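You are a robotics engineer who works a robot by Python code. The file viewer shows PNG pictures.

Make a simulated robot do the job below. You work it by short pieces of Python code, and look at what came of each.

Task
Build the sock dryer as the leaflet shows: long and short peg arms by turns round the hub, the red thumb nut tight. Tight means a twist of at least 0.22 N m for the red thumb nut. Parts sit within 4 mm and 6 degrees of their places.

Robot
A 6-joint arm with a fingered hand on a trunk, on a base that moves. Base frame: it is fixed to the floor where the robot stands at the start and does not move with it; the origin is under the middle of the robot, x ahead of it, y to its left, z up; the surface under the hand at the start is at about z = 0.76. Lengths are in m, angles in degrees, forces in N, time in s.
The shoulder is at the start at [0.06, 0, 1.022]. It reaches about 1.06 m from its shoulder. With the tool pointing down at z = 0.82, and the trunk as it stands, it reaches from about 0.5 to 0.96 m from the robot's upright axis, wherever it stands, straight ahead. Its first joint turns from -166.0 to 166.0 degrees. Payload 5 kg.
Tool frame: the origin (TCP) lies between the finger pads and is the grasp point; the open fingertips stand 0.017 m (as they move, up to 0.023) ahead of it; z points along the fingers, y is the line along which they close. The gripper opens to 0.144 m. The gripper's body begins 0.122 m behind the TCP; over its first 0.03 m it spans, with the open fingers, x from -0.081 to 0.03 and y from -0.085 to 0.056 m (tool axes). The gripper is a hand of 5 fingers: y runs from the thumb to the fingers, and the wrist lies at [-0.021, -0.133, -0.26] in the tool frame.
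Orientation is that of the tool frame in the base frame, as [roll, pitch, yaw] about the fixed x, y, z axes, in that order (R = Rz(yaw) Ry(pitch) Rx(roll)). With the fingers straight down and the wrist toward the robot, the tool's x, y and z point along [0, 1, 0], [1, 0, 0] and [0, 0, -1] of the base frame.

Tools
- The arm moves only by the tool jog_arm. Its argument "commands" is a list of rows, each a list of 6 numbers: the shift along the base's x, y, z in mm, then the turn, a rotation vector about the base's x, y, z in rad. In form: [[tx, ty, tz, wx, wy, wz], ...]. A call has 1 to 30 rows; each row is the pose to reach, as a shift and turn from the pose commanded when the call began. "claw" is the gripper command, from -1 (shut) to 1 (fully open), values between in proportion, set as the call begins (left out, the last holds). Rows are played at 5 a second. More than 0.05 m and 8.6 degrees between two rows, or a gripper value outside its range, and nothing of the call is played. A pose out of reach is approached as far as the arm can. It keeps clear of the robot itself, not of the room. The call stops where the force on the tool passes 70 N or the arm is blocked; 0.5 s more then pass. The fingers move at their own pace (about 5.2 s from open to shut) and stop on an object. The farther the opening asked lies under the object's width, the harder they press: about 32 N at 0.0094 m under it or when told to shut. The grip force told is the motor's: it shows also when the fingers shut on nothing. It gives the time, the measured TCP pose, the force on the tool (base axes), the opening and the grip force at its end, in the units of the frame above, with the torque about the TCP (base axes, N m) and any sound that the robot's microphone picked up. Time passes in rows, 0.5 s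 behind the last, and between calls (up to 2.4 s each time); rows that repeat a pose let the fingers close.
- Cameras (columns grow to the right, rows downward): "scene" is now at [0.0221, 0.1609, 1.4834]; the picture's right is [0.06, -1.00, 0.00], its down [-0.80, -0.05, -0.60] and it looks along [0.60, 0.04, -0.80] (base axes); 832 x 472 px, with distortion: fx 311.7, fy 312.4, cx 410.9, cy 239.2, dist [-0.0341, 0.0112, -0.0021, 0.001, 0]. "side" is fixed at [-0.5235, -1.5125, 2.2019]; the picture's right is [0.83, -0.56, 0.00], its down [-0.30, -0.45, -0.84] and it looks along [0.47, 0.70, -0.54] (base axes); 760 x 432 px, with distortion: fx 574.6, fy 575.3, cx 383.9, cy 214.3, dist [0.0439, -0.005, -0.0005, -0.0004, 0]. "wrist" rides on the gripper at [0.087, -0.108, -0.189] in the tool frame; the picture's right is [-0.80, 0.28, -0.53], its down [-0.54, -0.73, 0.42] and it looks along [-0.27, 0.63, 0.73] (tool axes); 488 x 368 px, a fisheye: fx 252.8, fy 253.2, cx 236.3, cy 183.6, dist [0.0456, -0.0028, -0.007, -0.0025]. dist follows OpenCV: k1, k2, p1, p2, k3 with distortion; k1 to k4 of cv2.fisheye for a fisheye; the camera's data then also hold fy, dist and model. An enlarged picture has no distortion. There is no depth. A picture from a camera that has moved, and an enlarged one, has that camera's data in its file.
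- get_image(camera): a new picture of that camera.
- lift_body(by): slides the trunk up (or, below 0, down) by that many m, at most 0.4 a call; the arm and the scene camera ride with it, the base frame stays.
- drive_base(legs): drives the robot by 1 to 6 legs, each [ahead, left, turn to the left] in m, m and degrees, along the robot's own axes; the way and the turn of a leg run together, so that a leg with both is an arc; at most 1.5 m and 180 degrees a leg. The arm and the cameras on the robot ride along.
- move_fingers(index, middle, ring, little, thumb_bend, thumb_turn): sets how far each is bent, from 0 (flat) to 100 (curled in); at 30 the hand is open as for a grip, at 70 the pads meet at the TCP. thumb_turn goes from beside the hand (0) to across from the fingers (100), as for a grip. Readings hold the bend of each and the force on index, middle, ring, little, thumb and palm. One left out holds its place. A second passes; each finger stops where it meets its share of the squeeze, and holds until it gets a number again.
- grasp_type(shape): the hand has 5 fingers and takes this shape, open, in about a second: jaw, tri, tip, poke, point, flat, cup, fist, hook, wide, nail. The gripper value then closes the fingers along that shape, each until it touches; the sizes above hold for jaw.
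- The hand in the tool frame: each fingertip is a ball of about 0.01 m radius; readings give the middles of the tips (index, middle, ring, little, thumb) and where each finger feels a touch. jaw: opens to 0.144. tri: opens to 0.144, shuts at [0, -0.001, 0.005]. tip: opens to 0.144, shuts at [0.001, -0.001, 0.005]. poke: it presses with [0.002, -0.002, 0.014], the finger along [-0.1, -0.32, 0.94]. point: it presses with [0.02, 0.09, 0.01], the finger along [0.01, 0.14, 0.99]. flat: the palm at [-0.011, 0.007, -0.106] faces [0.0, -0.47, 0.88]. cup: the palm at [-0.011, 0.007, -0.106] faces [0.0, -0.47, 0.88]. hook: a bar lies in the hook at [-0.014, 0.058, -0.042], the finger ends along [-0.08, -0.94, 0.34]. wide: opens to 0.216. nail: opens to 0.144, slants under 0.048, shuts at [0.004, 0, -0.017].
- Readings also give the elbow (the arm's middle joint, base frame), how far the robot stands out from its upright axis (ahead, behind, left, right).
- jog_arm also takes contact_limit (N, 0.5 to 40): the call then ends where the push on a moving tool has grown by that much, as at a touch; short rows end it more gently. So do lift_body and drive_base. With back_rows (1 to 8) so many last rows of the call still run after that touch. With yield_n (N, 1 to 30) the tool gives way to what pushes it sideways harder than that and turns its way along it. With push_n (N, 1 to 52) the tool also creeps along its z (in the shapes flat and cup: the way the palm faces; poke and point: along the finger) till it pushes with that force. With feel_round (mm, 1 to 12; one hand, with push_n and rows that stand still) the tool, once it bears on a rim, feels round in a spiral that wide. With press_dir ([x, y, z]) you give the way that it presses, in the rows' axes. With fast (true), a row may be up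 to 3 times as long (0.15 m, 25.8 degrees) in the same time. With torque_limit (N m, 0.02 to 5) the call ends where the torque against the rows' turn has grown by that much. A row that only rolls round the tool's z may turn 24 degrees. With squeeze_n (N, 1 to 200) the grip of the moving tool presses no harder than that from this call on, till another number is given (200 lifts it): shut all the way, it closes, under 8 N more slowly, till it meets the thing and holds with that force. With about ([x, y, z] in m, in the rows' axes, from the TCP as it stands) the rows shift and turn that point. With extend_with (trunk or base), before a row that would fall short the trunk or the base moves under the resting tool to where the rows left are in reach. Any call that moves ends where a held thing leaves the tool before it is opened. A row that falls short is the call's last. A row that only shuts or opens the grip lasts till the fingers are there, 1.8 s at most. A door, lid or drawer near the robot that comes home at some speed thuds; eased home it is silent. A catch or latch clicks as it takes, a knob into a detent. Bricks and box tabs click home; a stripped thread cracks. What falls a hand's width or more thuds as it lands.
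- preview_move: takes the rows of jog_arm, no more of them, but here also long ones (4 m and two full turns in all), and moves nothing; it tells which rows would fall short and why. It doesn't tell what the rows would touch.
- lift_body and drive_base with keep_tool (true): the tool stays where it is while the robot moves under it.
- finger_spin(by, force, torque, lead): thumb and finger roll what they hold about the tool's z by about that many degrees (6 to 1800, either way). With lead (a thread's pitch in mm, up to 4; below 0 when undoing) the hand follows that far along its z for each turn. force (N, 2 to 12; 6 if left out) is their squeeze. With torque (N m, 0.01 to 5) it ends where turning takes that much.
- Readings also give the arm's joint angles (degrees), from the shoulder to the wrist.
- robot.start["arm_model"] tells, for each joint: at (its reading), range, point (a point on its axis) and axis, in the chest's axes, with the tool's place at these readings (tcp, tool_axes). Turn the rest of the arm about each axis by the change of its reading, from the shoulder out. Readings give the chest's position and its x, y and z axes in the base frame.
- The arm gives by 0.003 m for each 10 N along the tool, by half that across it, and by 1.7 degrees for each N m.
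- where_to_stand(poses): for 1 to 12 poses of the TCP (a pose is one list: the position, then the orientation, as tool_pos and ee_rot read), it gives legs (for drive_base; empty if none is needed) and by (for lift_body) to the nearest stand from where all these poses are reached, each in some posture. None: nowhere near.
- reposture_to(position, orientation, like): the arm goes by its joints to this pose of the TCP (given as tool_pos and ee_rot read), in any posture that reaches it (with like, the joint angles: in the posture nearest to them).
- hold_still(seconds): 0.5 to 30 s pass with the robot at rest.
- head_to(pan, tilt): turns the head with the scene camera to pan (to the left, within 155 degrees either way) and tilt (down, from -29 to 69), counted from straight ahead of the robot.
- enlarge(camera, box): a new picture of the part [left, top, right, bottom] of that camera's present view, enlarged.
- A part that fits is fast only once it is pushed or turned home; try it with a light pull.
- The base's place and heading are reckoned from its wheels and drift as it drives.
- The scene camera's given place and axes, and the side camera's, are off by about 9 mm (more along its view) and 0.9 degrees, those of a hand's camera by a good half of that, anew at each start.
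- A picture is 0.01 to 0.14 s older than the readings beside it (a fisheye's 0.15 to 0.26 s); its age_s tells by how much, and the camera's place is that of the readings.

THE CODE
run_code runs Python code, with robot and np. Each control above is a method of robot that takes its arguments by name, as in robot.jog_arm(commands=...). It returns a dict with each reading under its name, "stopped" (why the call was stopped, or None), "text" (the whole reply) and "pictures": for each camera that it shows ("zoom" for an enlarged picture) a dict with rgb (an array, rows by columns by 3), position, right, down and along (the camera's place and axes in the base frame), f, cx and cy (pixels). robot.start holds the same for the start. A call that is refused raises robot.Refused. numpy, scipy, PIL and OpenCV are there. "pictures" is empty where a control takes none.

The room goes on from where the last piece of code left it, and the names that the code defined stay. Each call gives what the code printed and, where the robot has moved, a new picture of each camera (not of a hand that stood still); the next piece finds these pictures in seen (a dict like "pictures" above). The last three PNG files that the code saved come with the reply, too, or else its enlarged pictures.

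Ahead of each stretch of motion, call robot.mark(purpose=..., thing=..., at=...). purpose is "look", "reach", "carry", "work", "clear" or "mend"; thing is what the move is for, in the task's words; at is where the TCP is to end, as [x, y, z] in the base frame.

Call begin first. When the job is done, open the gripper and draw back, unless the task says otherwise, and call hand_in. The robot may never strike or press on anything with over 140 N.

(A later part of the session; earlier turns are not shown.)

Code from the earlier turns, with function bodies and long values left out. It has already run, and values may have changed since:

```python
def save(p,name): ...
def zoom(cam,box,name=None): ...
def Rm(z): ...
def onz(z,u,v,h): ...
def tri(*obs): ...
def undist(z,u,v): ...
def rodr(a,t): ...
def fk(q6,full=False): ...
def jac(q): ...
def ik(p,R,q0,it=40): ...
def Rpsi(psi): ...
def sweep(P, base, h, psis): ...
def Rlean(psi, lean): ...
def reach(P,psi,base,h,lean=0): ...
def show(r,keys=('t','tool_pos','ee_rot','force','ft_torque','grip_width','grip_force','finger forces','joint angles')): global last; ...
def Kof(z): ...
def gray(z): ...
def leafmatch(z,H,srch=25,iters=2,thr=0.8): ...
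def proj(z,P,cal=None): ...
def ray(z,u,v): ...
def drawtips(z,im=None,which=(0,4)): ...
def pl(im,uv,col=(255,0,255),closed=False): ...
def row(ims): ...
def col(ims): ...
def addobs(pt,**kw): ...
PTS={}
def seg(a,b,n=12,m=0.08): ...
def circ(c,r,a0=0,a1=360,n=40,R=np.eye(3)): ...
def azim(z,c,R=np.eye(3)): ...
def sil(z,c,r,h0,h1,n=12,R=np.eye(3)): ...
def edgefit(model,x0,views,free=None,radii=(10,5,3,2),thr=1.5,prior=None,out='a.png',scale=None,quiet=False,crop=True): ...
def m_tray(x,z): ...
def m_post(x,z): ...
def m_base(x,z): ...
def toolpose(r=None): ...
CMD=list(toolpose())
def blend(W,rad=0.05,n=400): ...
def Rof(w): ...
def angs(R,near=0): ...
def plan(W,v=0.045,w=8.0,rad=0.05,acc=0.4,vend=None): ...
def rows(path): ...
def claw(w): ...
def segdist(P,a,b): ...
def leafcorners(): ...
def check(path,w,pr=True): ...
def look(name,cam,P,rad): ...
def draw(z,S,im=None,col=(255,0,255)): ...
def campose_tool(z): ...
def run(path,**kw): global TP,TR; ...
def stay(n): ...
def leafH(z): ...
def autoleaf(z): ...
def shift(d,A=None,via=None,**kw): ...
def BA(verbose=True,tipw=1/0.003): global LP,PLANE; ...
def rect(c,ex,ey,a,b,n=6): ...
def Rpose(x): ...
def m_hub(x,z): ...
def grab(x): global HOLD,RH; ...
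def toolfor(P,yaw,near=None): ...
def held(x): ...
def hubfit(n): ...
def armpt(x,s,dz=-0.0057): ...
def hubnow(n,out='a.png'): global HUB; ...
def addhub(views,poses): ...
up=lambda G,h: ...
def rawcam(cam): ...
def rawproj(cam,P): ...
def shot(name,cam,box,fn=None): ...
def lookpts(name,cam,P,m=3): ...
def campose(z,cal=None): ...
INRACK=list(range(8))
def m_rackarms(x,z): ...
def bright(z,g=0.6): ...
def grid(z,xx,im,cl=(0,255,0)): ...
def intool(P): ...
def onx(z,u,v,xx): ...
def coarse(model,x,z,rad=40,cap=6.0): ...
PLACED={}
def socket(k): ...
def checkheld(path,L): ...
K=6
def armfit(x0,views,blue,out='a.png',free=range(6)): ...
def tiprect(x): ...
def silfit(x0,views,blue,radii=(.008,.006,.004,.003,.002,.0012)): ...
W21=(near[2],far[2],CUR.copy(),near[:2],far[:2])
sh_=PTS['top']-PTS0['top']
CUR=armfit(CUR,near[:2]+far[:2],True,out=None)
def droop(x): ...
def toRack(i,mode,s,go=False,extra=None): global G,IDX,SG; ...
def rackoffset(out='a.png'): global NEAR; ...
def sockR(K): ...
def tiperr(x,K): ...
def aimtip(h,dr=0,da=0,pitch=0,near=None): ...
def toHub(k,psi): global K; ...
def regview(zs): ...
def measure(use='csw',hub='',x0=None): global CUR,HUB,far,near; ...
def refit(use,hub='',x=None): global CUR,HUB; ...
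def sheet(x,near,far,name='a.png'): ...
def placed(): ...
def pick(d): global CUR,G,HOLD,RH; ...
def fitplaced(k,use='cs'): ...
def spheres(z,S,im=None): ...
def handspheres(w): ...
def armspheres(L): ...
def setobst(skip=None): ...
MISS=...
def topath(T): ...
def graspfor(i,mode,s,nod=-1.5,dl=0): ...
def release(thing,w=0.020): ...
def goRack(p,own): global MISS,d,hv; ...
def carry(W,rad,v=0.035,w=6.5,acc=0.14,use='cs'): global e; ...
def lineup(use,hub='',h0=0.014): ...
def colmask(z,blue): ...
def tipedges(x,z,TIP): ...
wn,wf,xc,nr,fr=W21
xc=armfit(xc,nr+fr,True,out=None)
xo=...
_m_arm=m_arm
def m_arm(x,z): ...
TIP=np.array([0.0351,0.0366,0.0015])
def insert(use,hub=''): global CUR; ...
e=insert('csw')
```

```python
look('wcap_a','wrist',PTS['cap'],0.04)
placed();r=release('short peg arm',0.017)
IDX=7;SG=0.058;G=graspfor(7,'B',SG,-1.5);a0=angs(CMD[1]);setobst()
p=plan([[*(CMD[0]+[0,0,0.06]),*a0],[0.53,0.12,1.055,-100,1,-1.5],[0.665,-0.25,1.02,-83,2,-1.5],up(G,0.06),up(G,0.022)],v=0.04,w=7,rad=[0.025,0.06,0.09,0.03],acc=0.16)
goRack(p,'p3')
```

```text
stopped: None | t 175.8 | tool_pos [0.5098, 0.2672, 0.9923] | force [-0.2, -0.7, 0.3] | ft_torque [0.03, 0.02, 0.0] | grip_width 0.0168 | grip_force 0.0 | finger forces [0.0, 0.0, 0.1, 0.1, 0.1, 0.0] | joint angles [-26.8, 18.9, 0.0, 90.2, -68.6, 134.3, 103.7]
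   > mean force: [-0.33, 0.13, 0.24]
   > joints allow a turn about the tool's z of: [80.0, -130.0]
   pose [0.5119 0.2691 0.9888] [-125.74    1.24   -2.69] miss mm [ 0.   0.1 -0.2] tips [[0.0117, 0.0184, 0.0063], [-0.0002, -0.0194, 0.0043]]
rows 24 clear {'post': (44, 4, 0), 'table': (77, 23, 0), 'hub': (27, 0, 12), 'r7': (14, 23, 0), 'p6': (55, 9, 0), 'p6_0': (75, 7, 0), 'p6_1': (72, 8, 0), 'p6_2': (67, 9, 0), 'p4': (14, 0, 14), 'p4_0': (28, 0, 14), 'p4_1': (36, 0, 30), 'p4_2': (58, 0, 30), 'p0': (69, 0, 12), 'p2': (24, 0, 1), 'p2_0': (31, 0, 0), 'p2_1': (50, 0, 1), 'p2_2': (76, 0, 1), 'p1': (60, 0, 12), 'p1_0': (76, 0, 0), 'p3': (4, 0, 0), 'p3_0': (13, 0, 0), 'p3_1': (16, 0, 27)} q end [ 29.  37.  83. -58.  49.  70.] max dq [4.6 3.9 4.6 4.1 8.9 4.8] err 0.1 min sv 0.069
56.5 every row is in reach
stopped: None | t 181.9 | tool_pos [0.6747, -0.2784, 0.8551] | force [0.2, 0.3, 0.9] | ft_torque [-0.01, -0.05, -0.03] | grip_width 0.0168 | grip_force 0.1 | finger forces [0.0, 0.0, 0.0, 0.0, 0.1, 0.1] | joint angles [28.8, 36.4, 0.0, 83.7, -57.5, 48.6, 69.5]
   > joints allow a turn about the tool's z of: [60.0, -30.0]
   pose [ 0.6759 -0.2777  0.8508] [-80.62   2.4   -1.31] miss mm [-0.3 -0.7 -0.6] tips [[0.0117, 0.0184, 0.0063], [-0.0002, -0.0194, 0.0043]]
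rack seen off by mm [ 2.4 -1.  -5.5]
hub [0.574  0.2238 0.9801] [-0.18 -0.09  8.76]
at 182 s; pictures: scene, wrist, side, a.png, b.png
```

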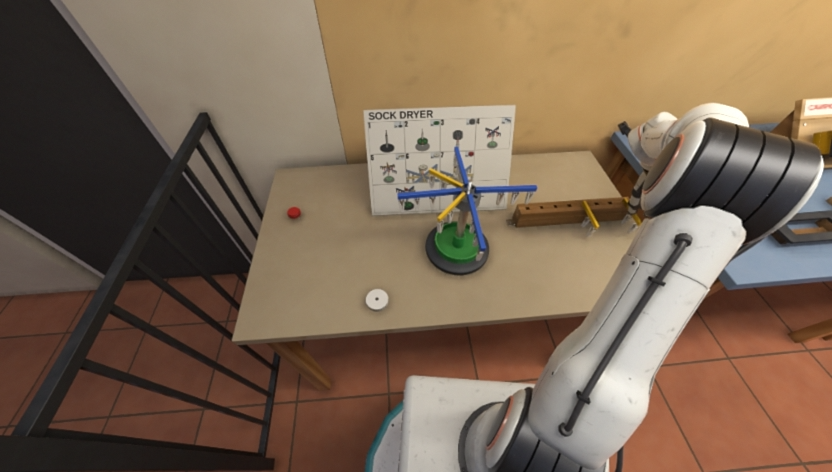

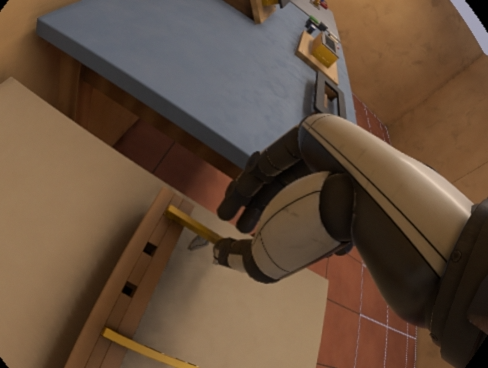

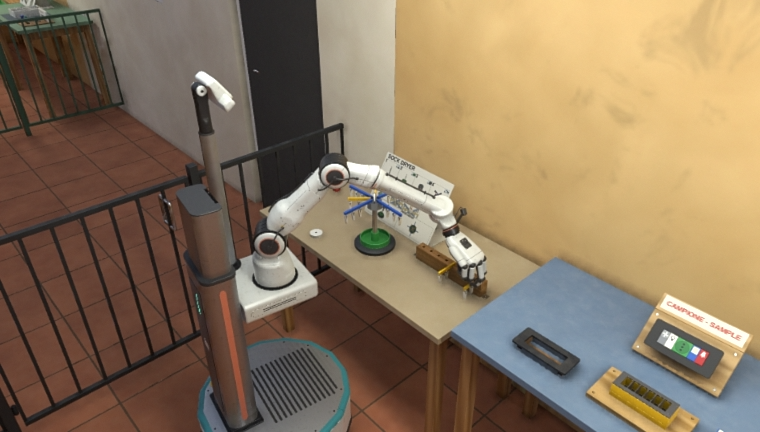

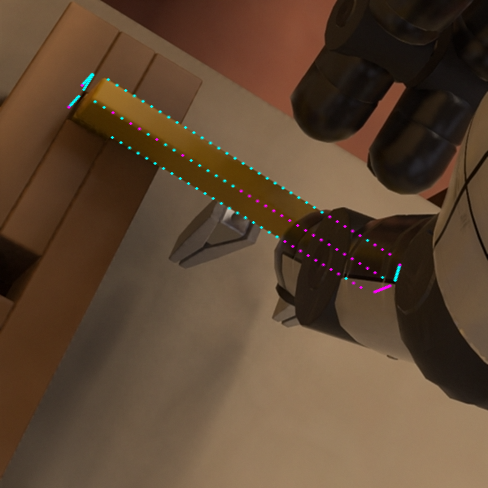

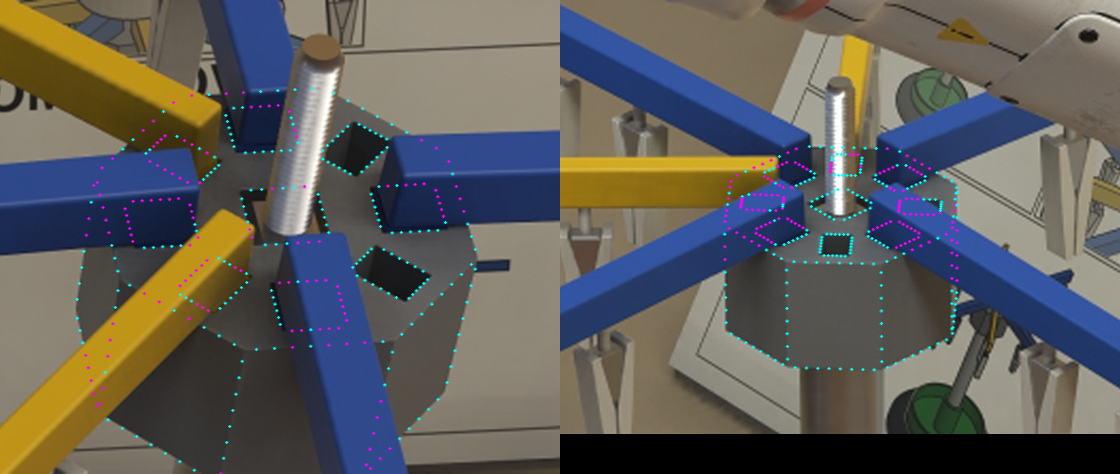

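```python
CMD[0]=CMD[0]-MISS*[0.4,0.3,0.4]
ok=pick(np.array([0.001,0.0013,-0.001]));print(ok)
if ok:
    T,a0,out=toHub(7,54);T=aimtip(0.017,near=54)
    W=[[*(CMD[0]+[0,0,0.07]),*a0],[0.67,-0.20,1.02,-50,0,-1.5],[0.66,0.04,1.09,20,0,-1.8],up(T,0.045)+0.015*out,T]
    carry(W,[0.02,0.08,0.06,0.025],w=7,use='csw')
```

```text
stopped: None | t 183.3 | tool_pos [0.6757, -0.2774, 0.8329] | force [0.1, 0.0, -0.8] | ft_torque [0.0, 0.0, -0.03] | grip_width 0.0168 | grip_force 0.1 | finger forces [0.1, 0.1, 0.1, 0.0, 0.0, 0.0] | joint angles [28.6, 38.0, 0.0, 84.4, -58.9, 46.8, 72.6]
   > joints allow a turn about the tool's z of: [60.0, -30.0]
   pose [ 0.6759 -0.2756  0.8296] [-80.72   2.28  -1.22] miss mm [-0.6  0.4  0.5] tips [[0.0117, 0.0184, 0.0063], [-0.0002, -0.0194, 0.0043]]
stopped: None | t 184.8 | tool_pos [0.6757, -0.2773, 0.8329] | force [0.3, 0.8, -1.2] | ft_torque [0.0, 0.04, 0.01] | grip_width 0.0034 | grip_force 15.8 | finger forces [7.4, 7.8, 0.0, 0.0, 15.2, 0.0] | joint angles [28.6, 38.0, 0.0, 84.4, -58.9, 46.8, 72.6]
   > mean force: [0.08, 0.0, 0.09]
   > touch: [[0.0125, 0.0029, 0.0049], [-0.0112, 0.0021, 0.0053], -, -, [-0.0004, -0.0055, 0.0041]]
   > joints allow a turn about the tool's z of: [60.0, -30.0]
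   pose [ 0.6759 -0.2755  0.8297] [-80.72   2.25  -1.23] miss mm [0.  0.1 0.1] tips [[0.0133, 0.0099, 0.005], [0.0005, -0.0137, 0.0038]]
[[0.0133, 0.0099, 0.005], [-0.0124, 0.0105, 0.0049], [0.0005, -0.0137, 0.0038]]
bar in tool [0.0001 0.0013 0.005 ]
True
rows 28 clear {'post': (57, 27, 12), 'table': (63, 0, 27), 'hub': (45, 27, 12), 'p6': (47, 27, 0), 'p6_0': (59, 27, 0), 'p6_1': (75, 27, 0), 'p4': (79, 27, 12), 'p0': (39, 27, 12), 'p0_0': (55, 27, 12), 'p0_1': (64, 27, 30), 'p2': (74, 27, 12), 'p1': (62, 27, 12)} q end [  11.    9.   97.   20.   73. -101.] max dq [ 1.9  3.8  2.5  6.7  3.8 10.5] err 0.1 min sv 0.082
held clear {'stud': (9, 27), 'hub': (15, 27), 'p6': (8, 27), 'p6_0': (47, 27), 'p4': (27, 27), 'p0': (6, 27), 'p0_0': (46, 27), 'p2': (26, 27), 'p1': (19, 27), 'p3': (29, 27)}
every row is in reach
stopped: None | t 191.4 | tool_pos [0.6367, 0.1763, 1.0349] | force [-1.1, -0.4, 0.1] | ft_torque [0.01, -0.06, -0.02] | grip_width 0.0011 | grip_force 15.5 | finger forces [7.1, 7.7, 0.0, 0.1, 14.9, 0.1] | joint angles [11.7, 8.8, 0.0, 97.0, 19.8, 73.1, -101.1]
   > touch: [[0.0118, 0.0027, 0.0049], [-0.0118, 0.0022, 0.0041], -, -, [0.0007, -0.006, 0.0052]]
   > joints allow a turn about the tool's z of: [190.0, -60.0]
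   pose [0.6374 0.177  1.033 ] [53.42 -0.31 -1.83] miss mm [-0.5 -1.4  0.3] tips [[0.0124, 0.0102, 0.0053], [0.0005, -0.0137, 0.0038]]
wrist offset [0.5 1.8 1. ]
predicted tip (radial, across, up) mm [ 0.45 -1.23 17.18] roll,pitch,yaw [ 0.12 -0.1  -0.14]
seen      tip (radial, across, up) mm [ 1.33  0.63 16.63] roll,pitch,yaw [-1.54 -0.83 -1.19]
at 191 s; pictures: scene, wrist, side, a.png
```

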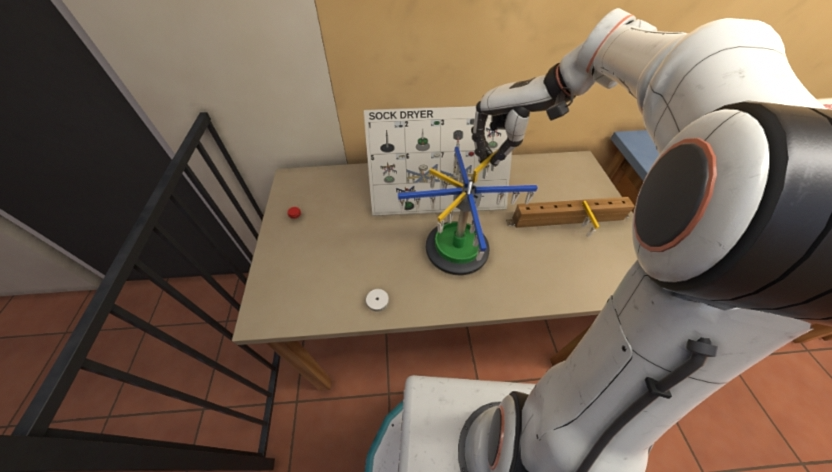

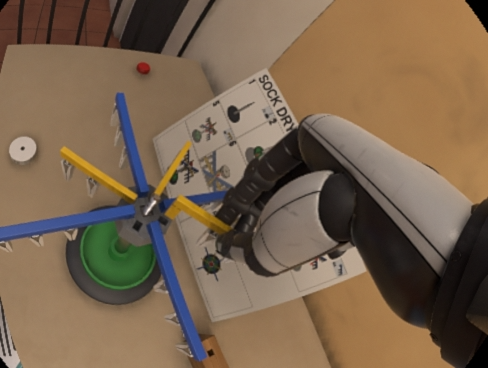

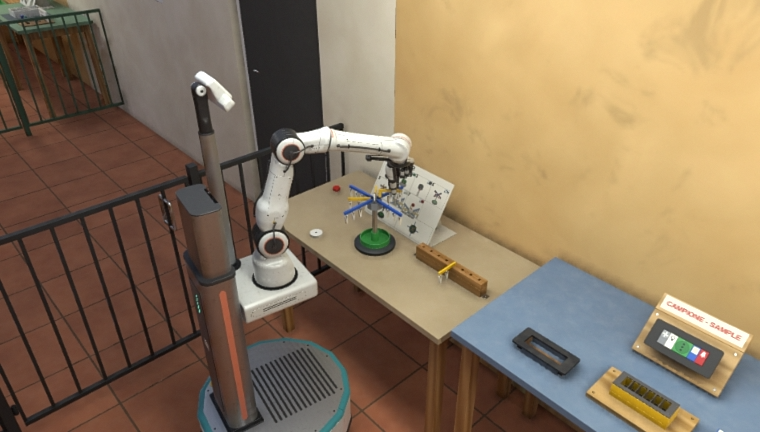

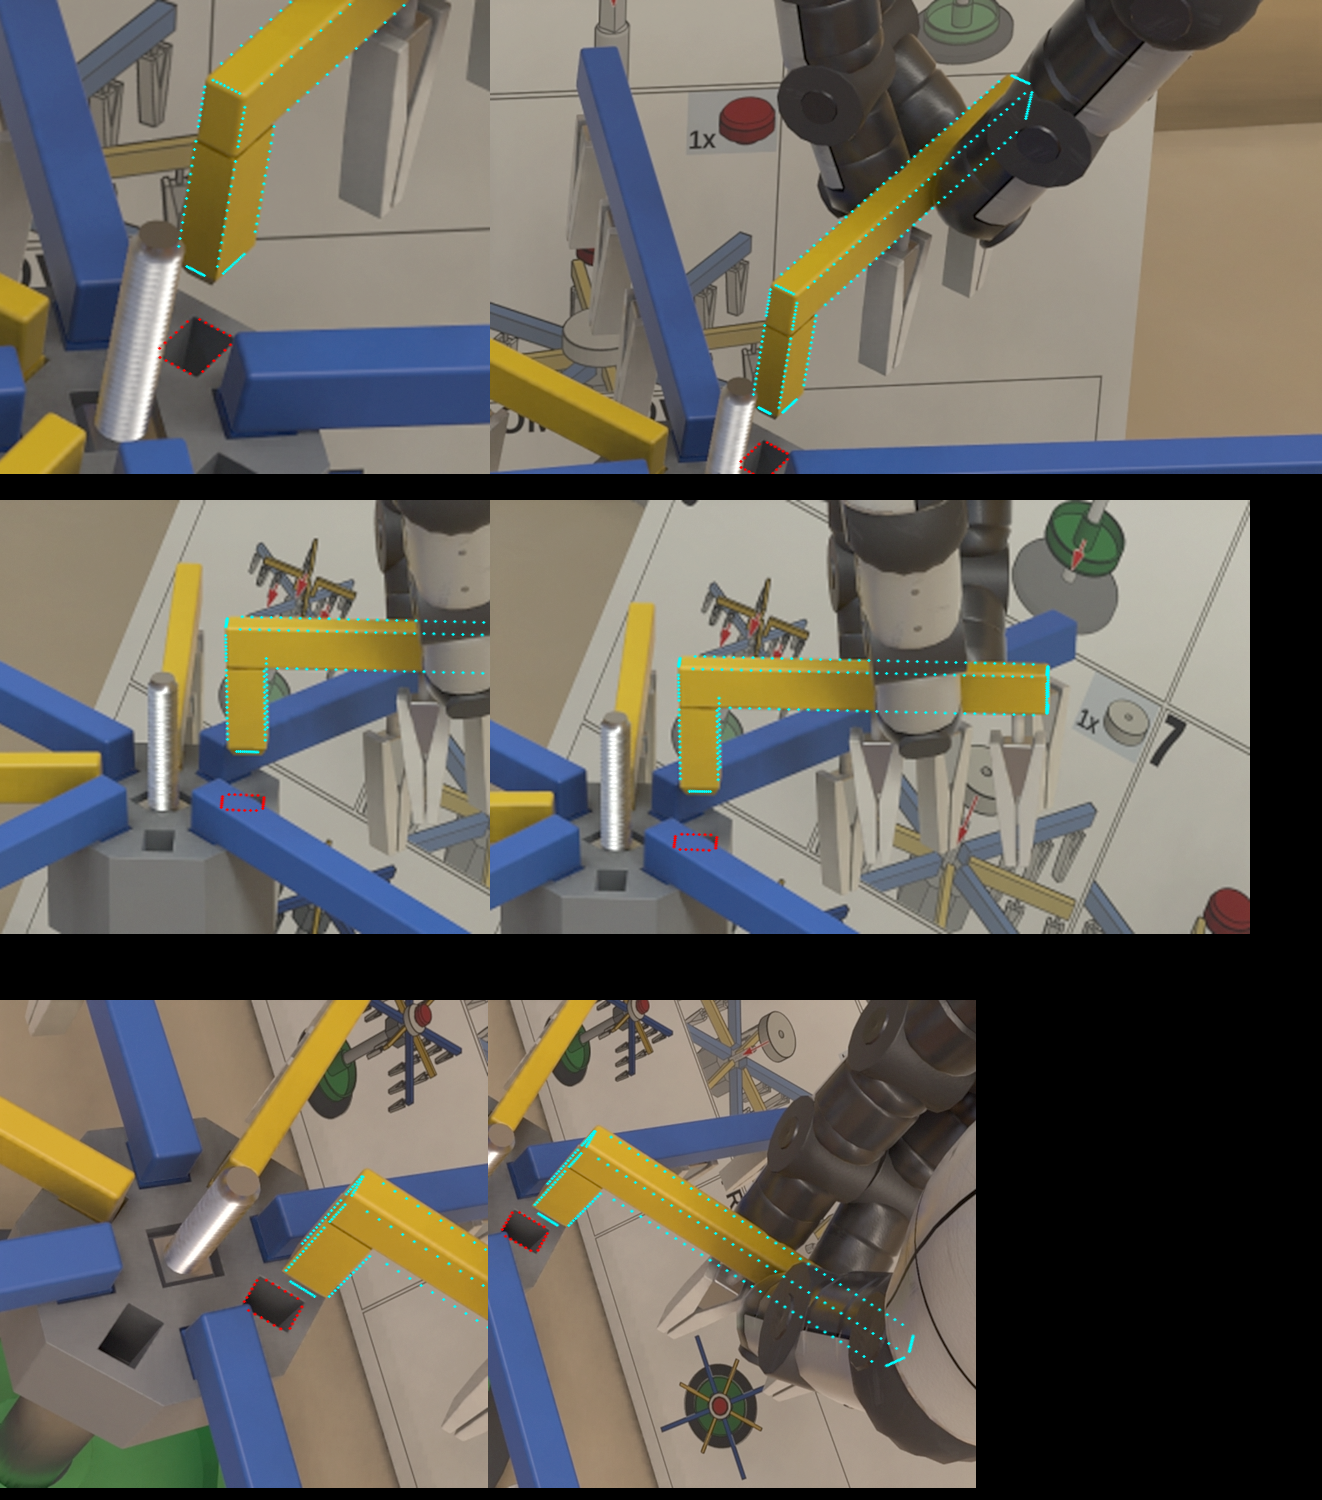

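```python
e=refit('cs','',CUR.copy());e=lineup('cs','',e[2]-.0005)
if np.abs(e[:2]).max()<0.0016 and e[2]>0.001: e=insert('cs')
```

```text
predicted tip (radial, across, up) mm [ 1.33  0.63 16.63] roll,pitch,yaw [-1.54 -0.83 -1.19]
seen      tip (radial, across, up) mm [ 1.38  0.65 16.6 ] roll,pitch,yaw [-1.54 -0.85 -1.19]
stopped: None | t 192.9 | tool_pos [0.637, 0.1764, 1.0208] | force [1.0, 0.5, -0.1] | ft_torque [0.01, -0.02, 0.0] | grip_width 0.0011 | grip_force 15.8 | finger forces [7.1, 7.7, 0.0, 0.0, 15.0, 0.0] | joint angles [12.7, 9.9, 0.0, 98.3, 22.6, 73.2, -105.2]
   > touch: [[0.0123, 0.0033, 0.0057], [-0.0122, 0.0014, 0.0055], -, -, [0.0002, -0.0045, 0.0057]]
   > joints allow a turn about the tool's z of: [50.0, -60.0]
   pose [0.637  0.1781 1.0192] [54.79  0.66 -3.52] miss mm [0.5 1.  1.2] tips [[0.0124, 0.0102, 0.0053], [0.0005, -0.0137, 0.0038]]
predicted tip (radial, across, up) mm [-0.25  1.02  3.79] roll,pitch,yaw [0.15 0.12 0.17]
seen      tip (radial, across, up) mm [ 1.25 -0.19  1.63] roll,pitch,yaw [-0.37 -0.25 -0.09]
stopped: None | t 195.0 | tool_pos [0.6363, 0.1764, 0.9949] | force [-0.6, 0.0, 0.3] | ft_torque [0.02, 0.0, 0.02] | grip_width 0.001 | grip_force 16.0 | finger forces [7.3, 7.8, 0.1, 0.0, 15.1, 0.1] | joint angles [12.8, 11.0, 0.0, 100.7, 25.3, 70.4, -107.1]
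   > touch: [[0.012, 0.004, 0.0046], [-0.0118, 0.0023, 0.005], -, -, [0.0001, -0.0045, 0.0055]]
   > joints allow a turn about the tool's z of: [40.0, -60.0]
   pose [0.6366 0.1776 0.9923] [54.63  0.91 -3.76] miss mm [ 0.4 -1.1 -0.5] tips [[0.0124, 0.0102, 0.0053], [0.0005, -0.0137, 0.0038]]
predicted tip (radial, across, up) mm [  0.97  -0.46 -24.99] roll,pitch,yaw [-0.13  0.   -0.25]
seen      tip (radial, across, up) mm [ -0.07   0.78 -23.58] roll,pitch,yaw [0.47 0.16 0.2 ]
at 195 s; pictures: scene, wrist, side, a.png
```

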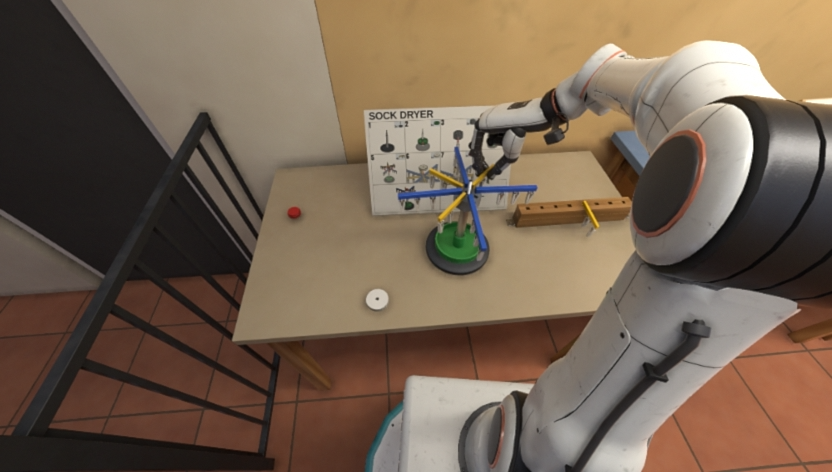

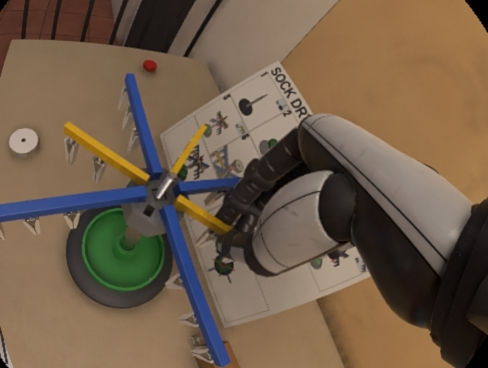

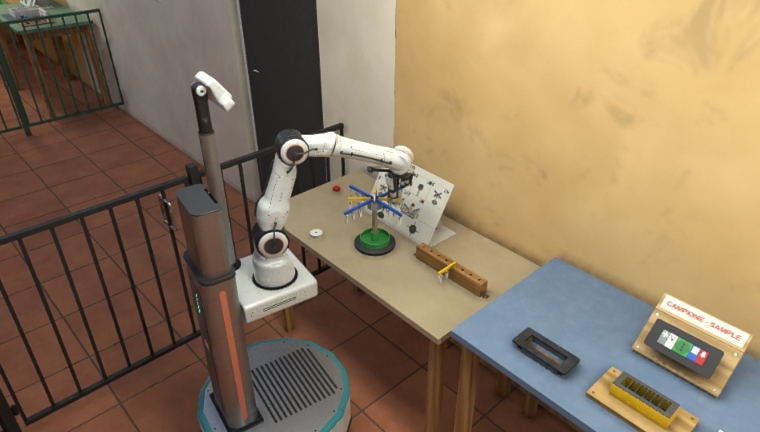

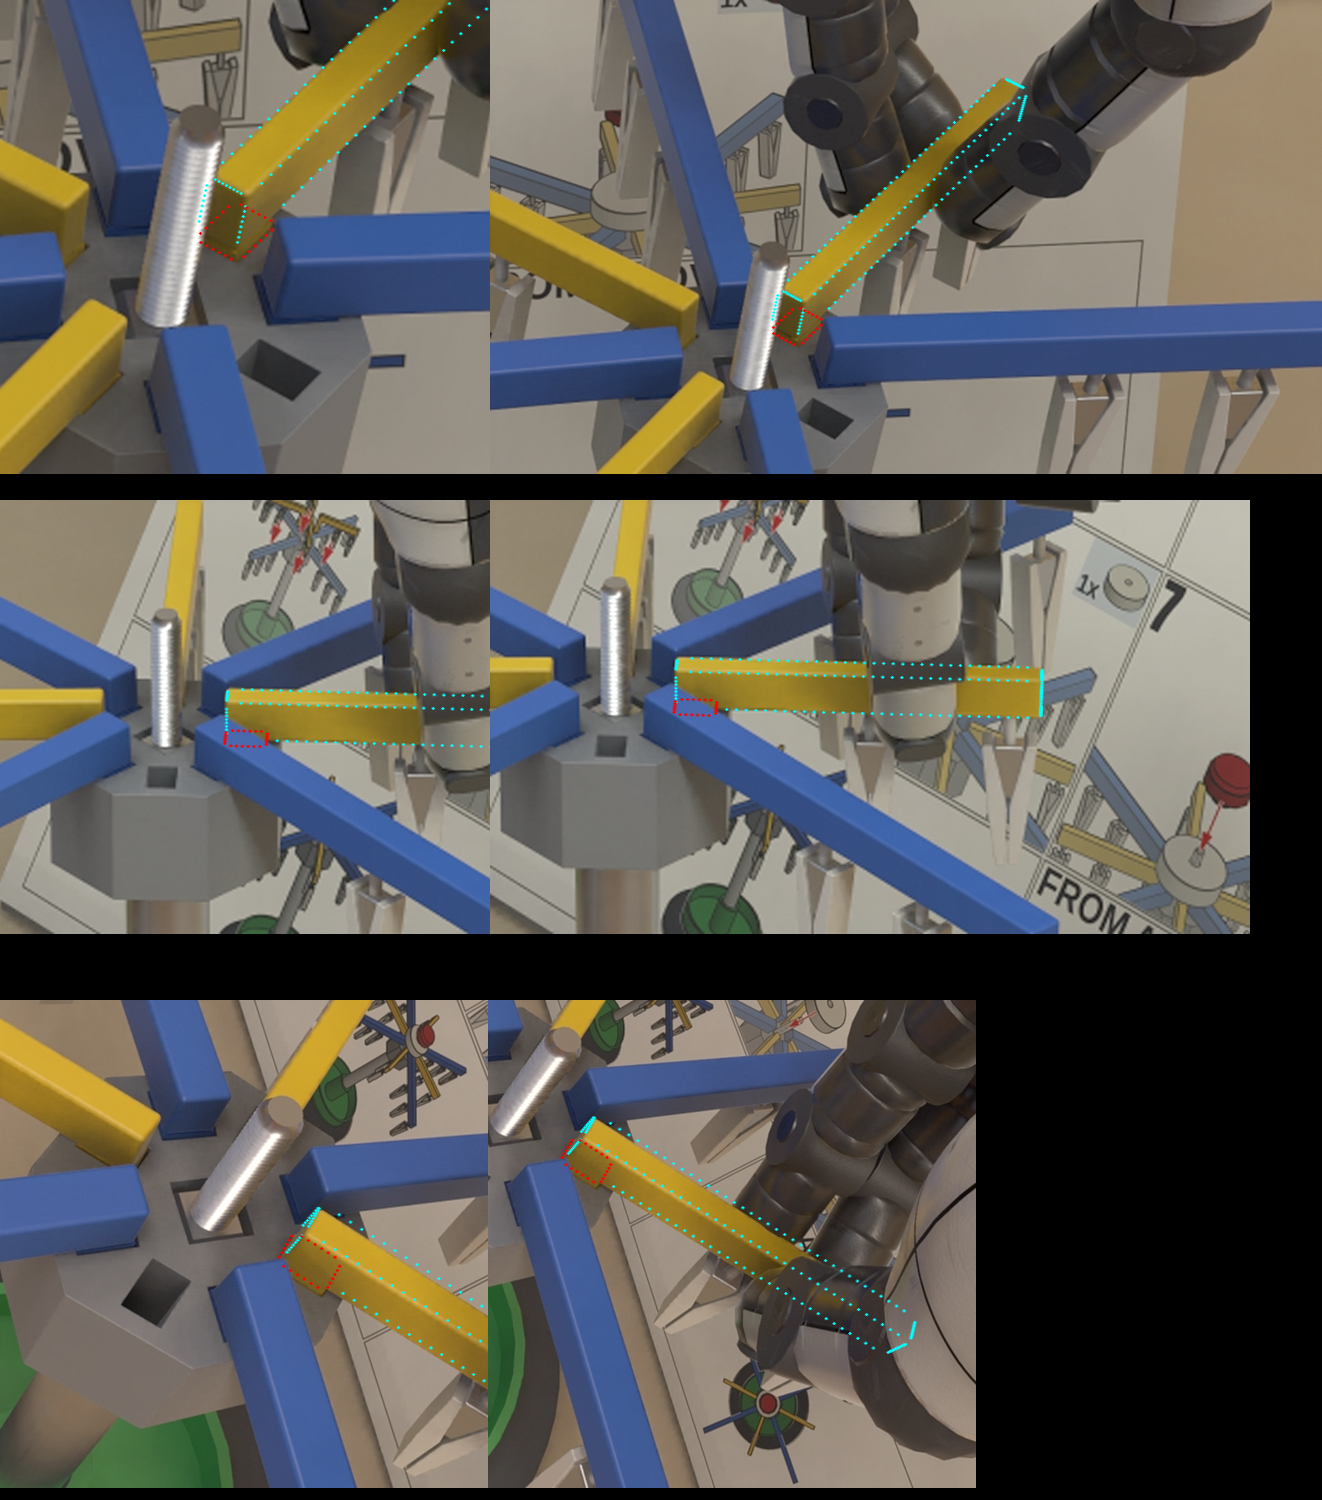

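```python
import inspect
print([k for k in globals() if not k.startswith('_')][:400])
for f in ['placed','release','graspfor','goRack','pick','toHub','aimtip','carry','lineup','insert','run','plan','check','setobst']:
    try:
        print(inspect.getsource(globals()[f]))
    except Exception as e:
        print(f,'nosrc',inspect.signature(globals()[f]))
print(CMD, angs(CMD[1]), INRACK, PLACED, K)
```

```text
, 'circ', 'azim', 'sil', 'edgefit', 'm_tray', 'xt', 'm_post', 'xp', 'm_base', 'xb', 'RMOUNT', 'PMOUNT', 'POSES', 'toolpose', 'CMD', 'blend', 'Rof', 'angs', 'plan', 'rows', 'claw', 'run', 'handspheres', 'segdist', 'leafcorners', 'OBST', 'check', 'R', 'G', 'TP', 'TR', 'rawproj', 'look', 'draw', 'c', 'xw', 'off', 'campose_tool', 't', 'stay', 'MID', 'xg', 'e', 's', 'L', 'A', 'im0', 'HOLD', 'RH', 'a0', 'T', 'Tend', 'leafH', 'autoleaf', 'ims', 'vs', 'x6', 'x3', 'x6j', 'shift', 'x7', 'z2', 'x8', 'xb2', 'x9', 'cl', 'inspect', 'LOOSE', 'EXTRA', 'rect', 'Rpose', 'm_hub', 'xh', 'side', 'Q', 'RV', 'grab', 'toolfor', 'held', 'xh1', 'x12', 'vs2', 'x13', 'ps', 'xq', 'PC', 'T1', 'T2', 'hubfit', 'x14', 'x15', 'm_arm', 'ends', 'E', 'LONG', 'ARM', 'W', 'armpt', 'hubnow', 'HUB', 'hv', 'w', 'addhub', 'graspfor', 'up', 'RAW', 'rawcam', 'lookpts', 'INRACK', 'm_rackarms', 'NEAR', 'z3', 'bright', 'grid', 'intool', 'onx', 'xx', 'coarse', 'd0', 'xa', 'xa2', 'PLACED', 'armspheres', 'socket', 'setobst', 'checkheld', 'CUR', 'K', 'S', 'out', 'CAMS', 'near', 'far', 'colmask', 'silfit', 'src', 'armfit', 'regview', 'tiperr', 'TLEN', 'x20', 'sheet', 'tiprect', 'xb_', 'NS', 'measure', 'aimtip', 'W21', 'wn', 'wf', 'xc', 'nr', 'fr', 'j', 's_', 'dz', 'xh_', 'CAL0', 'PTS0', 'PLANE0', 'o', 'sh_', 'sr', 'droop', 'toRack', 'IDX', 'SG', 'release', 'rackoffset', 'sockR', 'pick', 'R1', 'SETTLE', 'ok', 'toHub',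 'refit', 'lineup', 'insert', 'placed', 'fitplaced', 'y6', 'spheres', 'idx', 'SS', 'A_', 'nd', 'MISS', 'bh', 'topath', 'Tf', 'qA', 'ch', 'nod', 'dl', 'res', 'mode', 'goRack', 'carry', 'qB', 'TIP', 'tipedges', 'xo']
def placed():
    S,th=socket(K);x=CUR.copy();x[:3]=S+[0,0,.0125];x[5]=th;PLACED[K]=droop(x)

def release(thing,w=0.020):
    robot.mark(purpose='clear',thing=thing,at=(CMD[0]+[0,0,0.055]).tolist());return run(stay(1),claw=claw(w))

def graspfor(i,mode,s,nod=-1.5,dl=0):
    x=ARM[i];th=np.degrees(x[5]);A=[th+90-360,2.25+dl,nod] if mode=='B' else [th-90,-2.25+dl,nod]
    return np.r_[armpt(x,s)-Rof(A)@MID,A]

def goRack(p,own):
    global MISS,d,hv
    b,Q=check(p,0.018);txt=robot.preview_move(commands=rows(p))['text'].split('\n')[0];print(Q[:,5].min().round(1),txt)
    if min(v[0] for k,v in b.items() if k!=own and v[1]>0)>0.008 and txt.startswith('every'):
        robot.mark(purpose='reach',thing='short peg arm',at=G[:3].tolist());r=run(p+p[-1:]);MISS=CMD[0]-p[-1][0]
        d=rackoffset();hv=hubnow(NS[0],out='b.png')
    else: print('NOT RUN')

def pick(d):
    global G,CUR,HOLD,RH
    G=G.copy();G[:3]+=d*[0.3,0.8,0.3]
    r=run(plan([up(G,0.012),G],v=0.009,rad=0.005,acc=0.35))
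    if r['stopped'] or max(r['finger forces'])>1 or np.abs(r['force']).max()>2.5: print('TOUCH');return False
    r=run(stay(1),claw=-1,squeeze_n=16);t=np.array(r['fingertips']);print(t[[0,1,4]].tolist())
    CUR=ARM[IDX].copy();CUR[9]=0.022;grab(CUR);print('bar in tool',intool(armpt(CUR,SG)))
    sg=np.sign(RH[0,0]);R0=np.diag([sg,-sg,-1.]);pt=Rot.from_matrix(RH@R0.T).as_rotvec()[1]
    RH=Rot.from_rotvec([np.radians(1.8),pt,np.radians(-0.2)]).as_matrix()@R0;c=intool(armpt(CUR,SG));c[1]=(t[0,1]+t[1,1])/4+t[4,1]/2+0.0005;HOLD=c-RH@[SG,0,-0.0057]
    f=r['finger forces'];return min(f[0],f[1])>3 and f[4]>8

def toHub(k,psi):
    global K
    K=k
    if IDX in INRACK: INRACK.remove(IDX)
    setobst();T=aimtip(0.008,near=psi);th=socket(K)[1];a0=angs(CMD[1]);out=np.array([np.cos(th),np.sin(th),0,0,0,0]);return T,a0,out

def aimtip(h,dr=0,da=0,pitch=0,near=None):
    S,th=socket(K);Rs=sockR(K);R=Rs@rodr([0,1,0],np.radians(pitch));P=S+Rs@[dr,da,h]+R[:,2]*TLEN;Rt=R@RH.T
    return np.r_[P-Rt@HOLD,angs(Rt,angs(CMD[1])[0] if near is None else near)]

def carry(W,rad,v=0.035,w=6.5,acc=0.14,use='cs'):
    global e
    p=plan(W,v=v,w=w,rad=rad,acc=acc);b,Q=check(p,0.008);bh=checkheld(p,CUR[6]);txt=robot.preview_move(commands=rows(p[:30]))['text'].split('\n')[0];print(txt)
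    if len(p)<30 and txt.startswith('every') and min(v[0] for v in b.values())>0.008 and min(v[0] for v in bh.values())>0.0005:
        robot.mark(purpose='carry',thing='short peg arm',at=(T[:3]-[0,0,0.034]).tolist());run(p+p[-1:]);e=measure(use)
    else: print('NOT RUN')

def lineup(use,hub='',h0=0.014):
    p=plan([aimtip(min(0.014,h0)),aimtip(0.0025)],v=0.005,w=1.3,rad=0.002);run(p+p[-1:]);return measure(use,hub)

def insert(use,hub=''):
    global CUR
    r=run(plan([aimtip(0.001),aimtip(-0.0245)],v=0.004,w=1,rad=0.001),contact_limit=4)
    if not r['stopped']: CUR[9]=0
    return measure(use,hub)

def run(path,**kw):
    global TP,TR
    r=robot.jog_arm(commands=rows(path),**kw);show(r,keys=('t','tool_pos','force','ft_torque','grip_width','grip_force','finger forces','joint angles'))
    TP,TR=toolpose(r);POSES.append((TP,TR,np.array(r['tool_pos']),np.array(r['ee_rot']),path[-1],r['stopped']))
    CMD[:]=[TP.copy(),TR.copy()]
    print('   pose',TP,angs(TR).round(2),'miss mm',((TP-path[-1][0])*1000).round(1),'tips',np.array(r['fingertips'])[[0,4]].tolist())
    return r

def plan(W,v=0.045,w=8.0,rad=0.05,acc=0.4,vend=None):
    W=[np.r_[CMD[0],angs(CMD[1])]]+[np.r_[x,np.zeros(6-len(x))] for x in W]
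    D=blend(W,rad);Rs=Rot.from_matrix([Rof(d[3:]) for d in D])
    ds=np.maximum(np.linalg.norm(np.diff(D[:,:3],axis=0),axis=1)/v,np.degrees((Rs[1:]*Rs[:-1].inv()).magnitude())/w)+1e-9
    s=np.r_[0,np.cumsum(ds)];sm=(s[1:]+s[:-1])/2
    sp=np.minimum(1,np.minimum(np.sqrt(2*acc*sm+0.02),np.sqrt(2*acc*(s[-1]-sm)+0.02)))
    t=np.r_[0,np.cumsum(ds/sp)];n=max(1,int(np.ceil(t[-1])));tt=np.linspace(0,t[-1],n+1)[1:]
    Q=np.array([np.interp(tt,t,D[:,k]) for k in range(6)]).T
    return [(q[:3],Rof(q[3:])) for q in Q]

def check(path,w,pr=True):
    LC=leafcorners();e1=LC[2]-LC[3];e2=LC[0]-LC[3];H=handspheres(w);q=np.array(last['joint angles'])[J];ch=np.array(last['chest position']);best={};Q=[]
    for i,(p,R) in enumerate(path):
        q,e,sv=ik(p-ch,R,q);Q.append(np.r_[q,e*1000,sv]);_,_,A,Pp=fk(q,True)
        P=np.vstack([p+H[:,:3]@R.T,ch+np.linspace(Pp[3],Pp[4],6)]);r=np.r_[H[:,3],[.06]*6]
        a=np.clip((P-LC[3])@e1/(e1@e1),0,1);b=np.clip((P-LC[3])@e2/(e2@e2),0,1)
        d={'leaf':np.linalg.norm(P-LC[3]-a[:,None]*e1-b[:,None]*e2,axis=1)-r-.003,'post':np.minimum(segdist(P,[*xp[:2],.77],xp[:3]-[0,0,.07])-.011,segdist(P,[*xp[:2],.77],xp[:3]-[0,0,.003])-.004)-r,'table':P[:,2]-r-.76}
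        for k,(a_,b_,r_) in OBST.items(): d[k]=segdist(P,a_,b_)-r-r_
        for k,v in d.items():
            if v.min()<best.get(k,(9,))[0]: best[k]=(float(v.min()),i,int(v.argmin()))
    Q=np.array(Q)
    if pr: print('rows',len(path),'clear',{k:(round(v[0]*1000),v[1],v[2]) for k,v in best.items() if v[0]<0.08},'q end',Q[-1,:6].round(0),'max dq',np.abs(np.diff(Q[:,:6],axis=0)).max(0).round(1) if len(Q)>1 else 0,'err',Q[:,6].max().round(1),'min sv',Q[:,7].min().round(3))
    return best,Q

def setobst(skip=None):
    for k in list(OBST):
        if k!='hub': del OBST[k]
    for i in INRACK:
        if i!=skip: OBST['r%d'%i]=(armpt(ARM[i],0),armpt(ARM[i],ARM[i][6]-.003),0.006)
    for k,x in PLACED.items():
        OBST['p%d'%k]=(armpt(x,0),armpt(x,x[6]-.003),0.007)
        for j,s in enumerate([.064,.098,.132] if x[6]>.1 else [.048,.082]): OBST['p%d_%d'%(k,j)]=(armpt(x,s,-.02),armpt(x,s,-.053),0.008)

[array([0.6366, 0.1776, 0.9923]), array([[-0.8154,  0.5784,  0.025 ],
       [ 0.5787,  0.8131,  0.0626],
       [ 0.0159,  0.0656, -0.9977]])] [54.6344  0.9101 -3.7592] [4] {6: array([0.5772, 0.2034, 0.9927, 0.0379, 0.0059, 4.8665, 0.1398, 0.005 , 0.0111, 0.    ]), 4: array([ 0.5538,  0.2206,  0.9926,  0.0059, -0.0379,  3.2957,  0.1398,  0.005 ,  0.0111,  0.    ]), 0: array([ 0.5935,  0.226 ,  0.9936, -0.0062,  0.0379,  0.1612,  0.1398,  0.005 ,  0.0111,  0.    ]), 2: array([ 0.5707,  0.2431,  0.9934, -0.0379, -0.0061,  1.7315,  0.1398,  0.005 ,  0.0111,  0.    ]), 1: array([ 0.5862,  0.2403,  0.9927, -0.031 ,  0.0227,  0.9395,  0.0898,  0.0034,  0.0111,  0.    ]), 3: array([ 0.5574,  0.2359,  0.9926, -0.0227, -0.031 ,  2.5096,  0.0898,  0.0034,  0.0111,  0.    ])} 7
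at 195 s; pictures: none, as the robot has not moved
```

```python
placed(); r=release('short peg arm',0.017)
IDX=4;SG=0.058;G=graspfor(4,'B',SG,-1.5);setobst()
a0=angs(CMD[1]);print(G,a0)
W=[[*(CMD[0]+[0,0,.06]),*a0],[*up(G,0.06)[:2],1.05,*G[3:]],up(G,0.06),up(G,0.022)]
p=plan(W,v=0.045,w=8,rad=0.05);b,Q=check(p,0.018)
```

```text
stopped: None | t 196.5 | tool_pos [0.6362, 0.1765, 0.9948] | force [0.5, 0.4, 0.2] | ft_torque [0.0, 0.0, -0.02] | grip_width 0.0164 | grip_force 0.2 | finger forces [0.0, 0.0, 0.1, 0.0, 0.1, 0.1] | joint angles [12.8, 11.0, 0.0, 100.8, 25.4, 70.4, -107.1]
   > mean force: [0.14, -0.01, -0.03]
   > joints allow a turn about the tool's z of: [40.0, -60.0]
   pose [0.6365 0.1776 0.9922] [54.64  0.92 -3.76] miss mm [-0.1  0.  -0.1] tips [[0.0124, 0.0183, 0.006], [-0.0002, -0.0197, 0.0042]]
[  0.656   -0.1524   0.8294 -80.7676   2.25    -1.5   ] [54.6386  0.9175 -3.7628]
rows 23 clear {'post': (55, 0, 12), 'table': (77, 22, 0), 'hub': (31, 0, 12), 'r4': (14, 22, 0), 'p6': (28, 0, 0), 'p6_0': (37, 0, 0), 'p6_1': (55, 0, 0), 'p6_2': (66, 6, 0), 'p4': (72, 0, 12), 'p0': (21, 0, 13), 'p0_0': (35, 0, 13), 'p0_1': (43, 0, 30), 'p0_2': (63, 0, 30), 'p2': (65, 0, 12), 'p1': (52, 0, 12), 'p1_0': (69, 0, 14), 'p3': (73, 0, 12), 'p7': (9, 0, 0), 'p7_0': (21, 0, 0), 'p7_1': (24, 0, 27)} q end [ 18.  27.  99. -64.  52.  84.] max dq [ 1.3  3.7  3.6  9.   5.4 13.7] err 0.0 min sv 0.077
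at 197 s; pictures: scene, wrist, side
```

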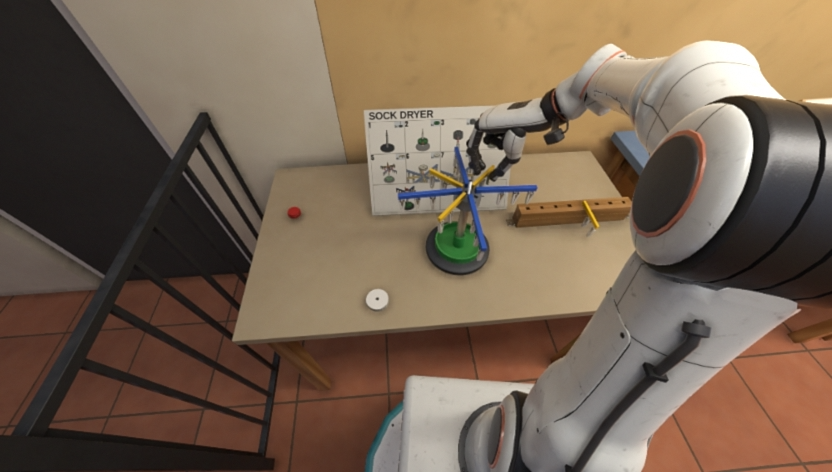

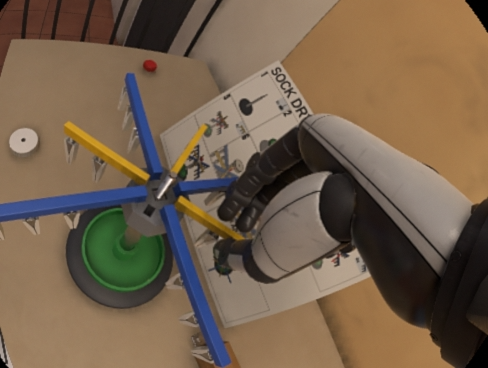

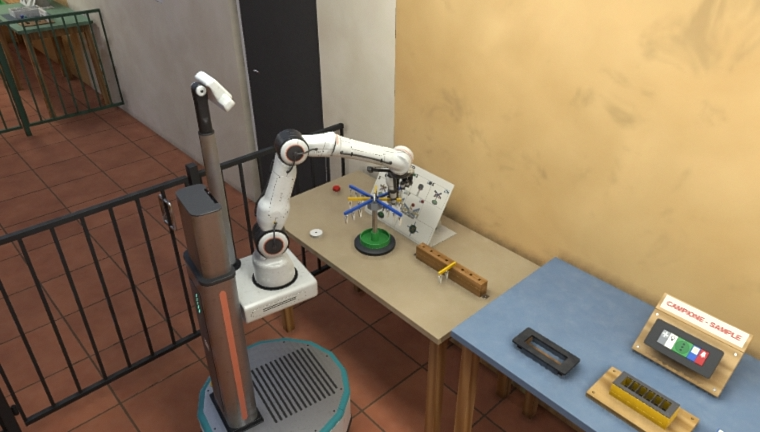

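```python
goRack(p,'p7')
```

```text
rows 23 clear {'post': (55, 0, 12), 'table': (77, 22, 0), 'hub': (31, 0, 12), 'r4': (14, 22, 0), 'p6': (28, 0, 0), 'p6_0': (37, 0, 0), 'p6_1': (55, 0, 0), 'p6_2': (66, 6, 0), 'p4': (72, 0, 12), 'p0': (21, 0, 13), 'p0_0': (35, 0, 13), 'p0_1': (43, 0, 30), 'p0_2': (63, 0, 30), 'p2': (65, 0, 12), 'p1': (52, 0, 12), 'p1_0': (69, 0, 14), 'p3': (73, 0, 12), 'p7': (9, 0, 0), 'p7_0': (21, 0, 0), 'p7_1': (24, 0, 27)} q end [ 18.  27.  99. -64.  52.  84.] max dq [ 1.3  3.7  3.6  9.   5.4 13.7] err 0.0 min sv 0.077
-106.0 every row is in reach
stopped: None | t 201.7 | tool_pos [0.6572, -0.1534, 0.8521] | force [0.3, 0.5, -0.3] | ft_torque [0.01, 0.0, 0.0] | grip_width 0.0164 | grip_force 0.0 | finger forces [0.0, 0.0, 0.0, 0.0, 0.0, 0.0] | joint angles [18.1, 26.8, 0.0, 99.3, -64.3, 51.8, 84.3]
   > joints allow a turn about the tool's z of: [100.0, -40.0]
   pose [ 0.6561 -0.1526  0.8499] [-80.83   2.25  -1.62] miss mm [ 0.1 -0.3 -1.5] tips [[0.0124, 0.0183, 0.006], [-0.0002, -0.0197, 0.0042]]
rack seen off by mm [ 2.  -1.8 -4.4]
hub [0.5738 0.2238 0.9801] [-0.06 -0.11  9.01]
at 202 s; pictures: scene, wrist, side, a.png, b.png
```

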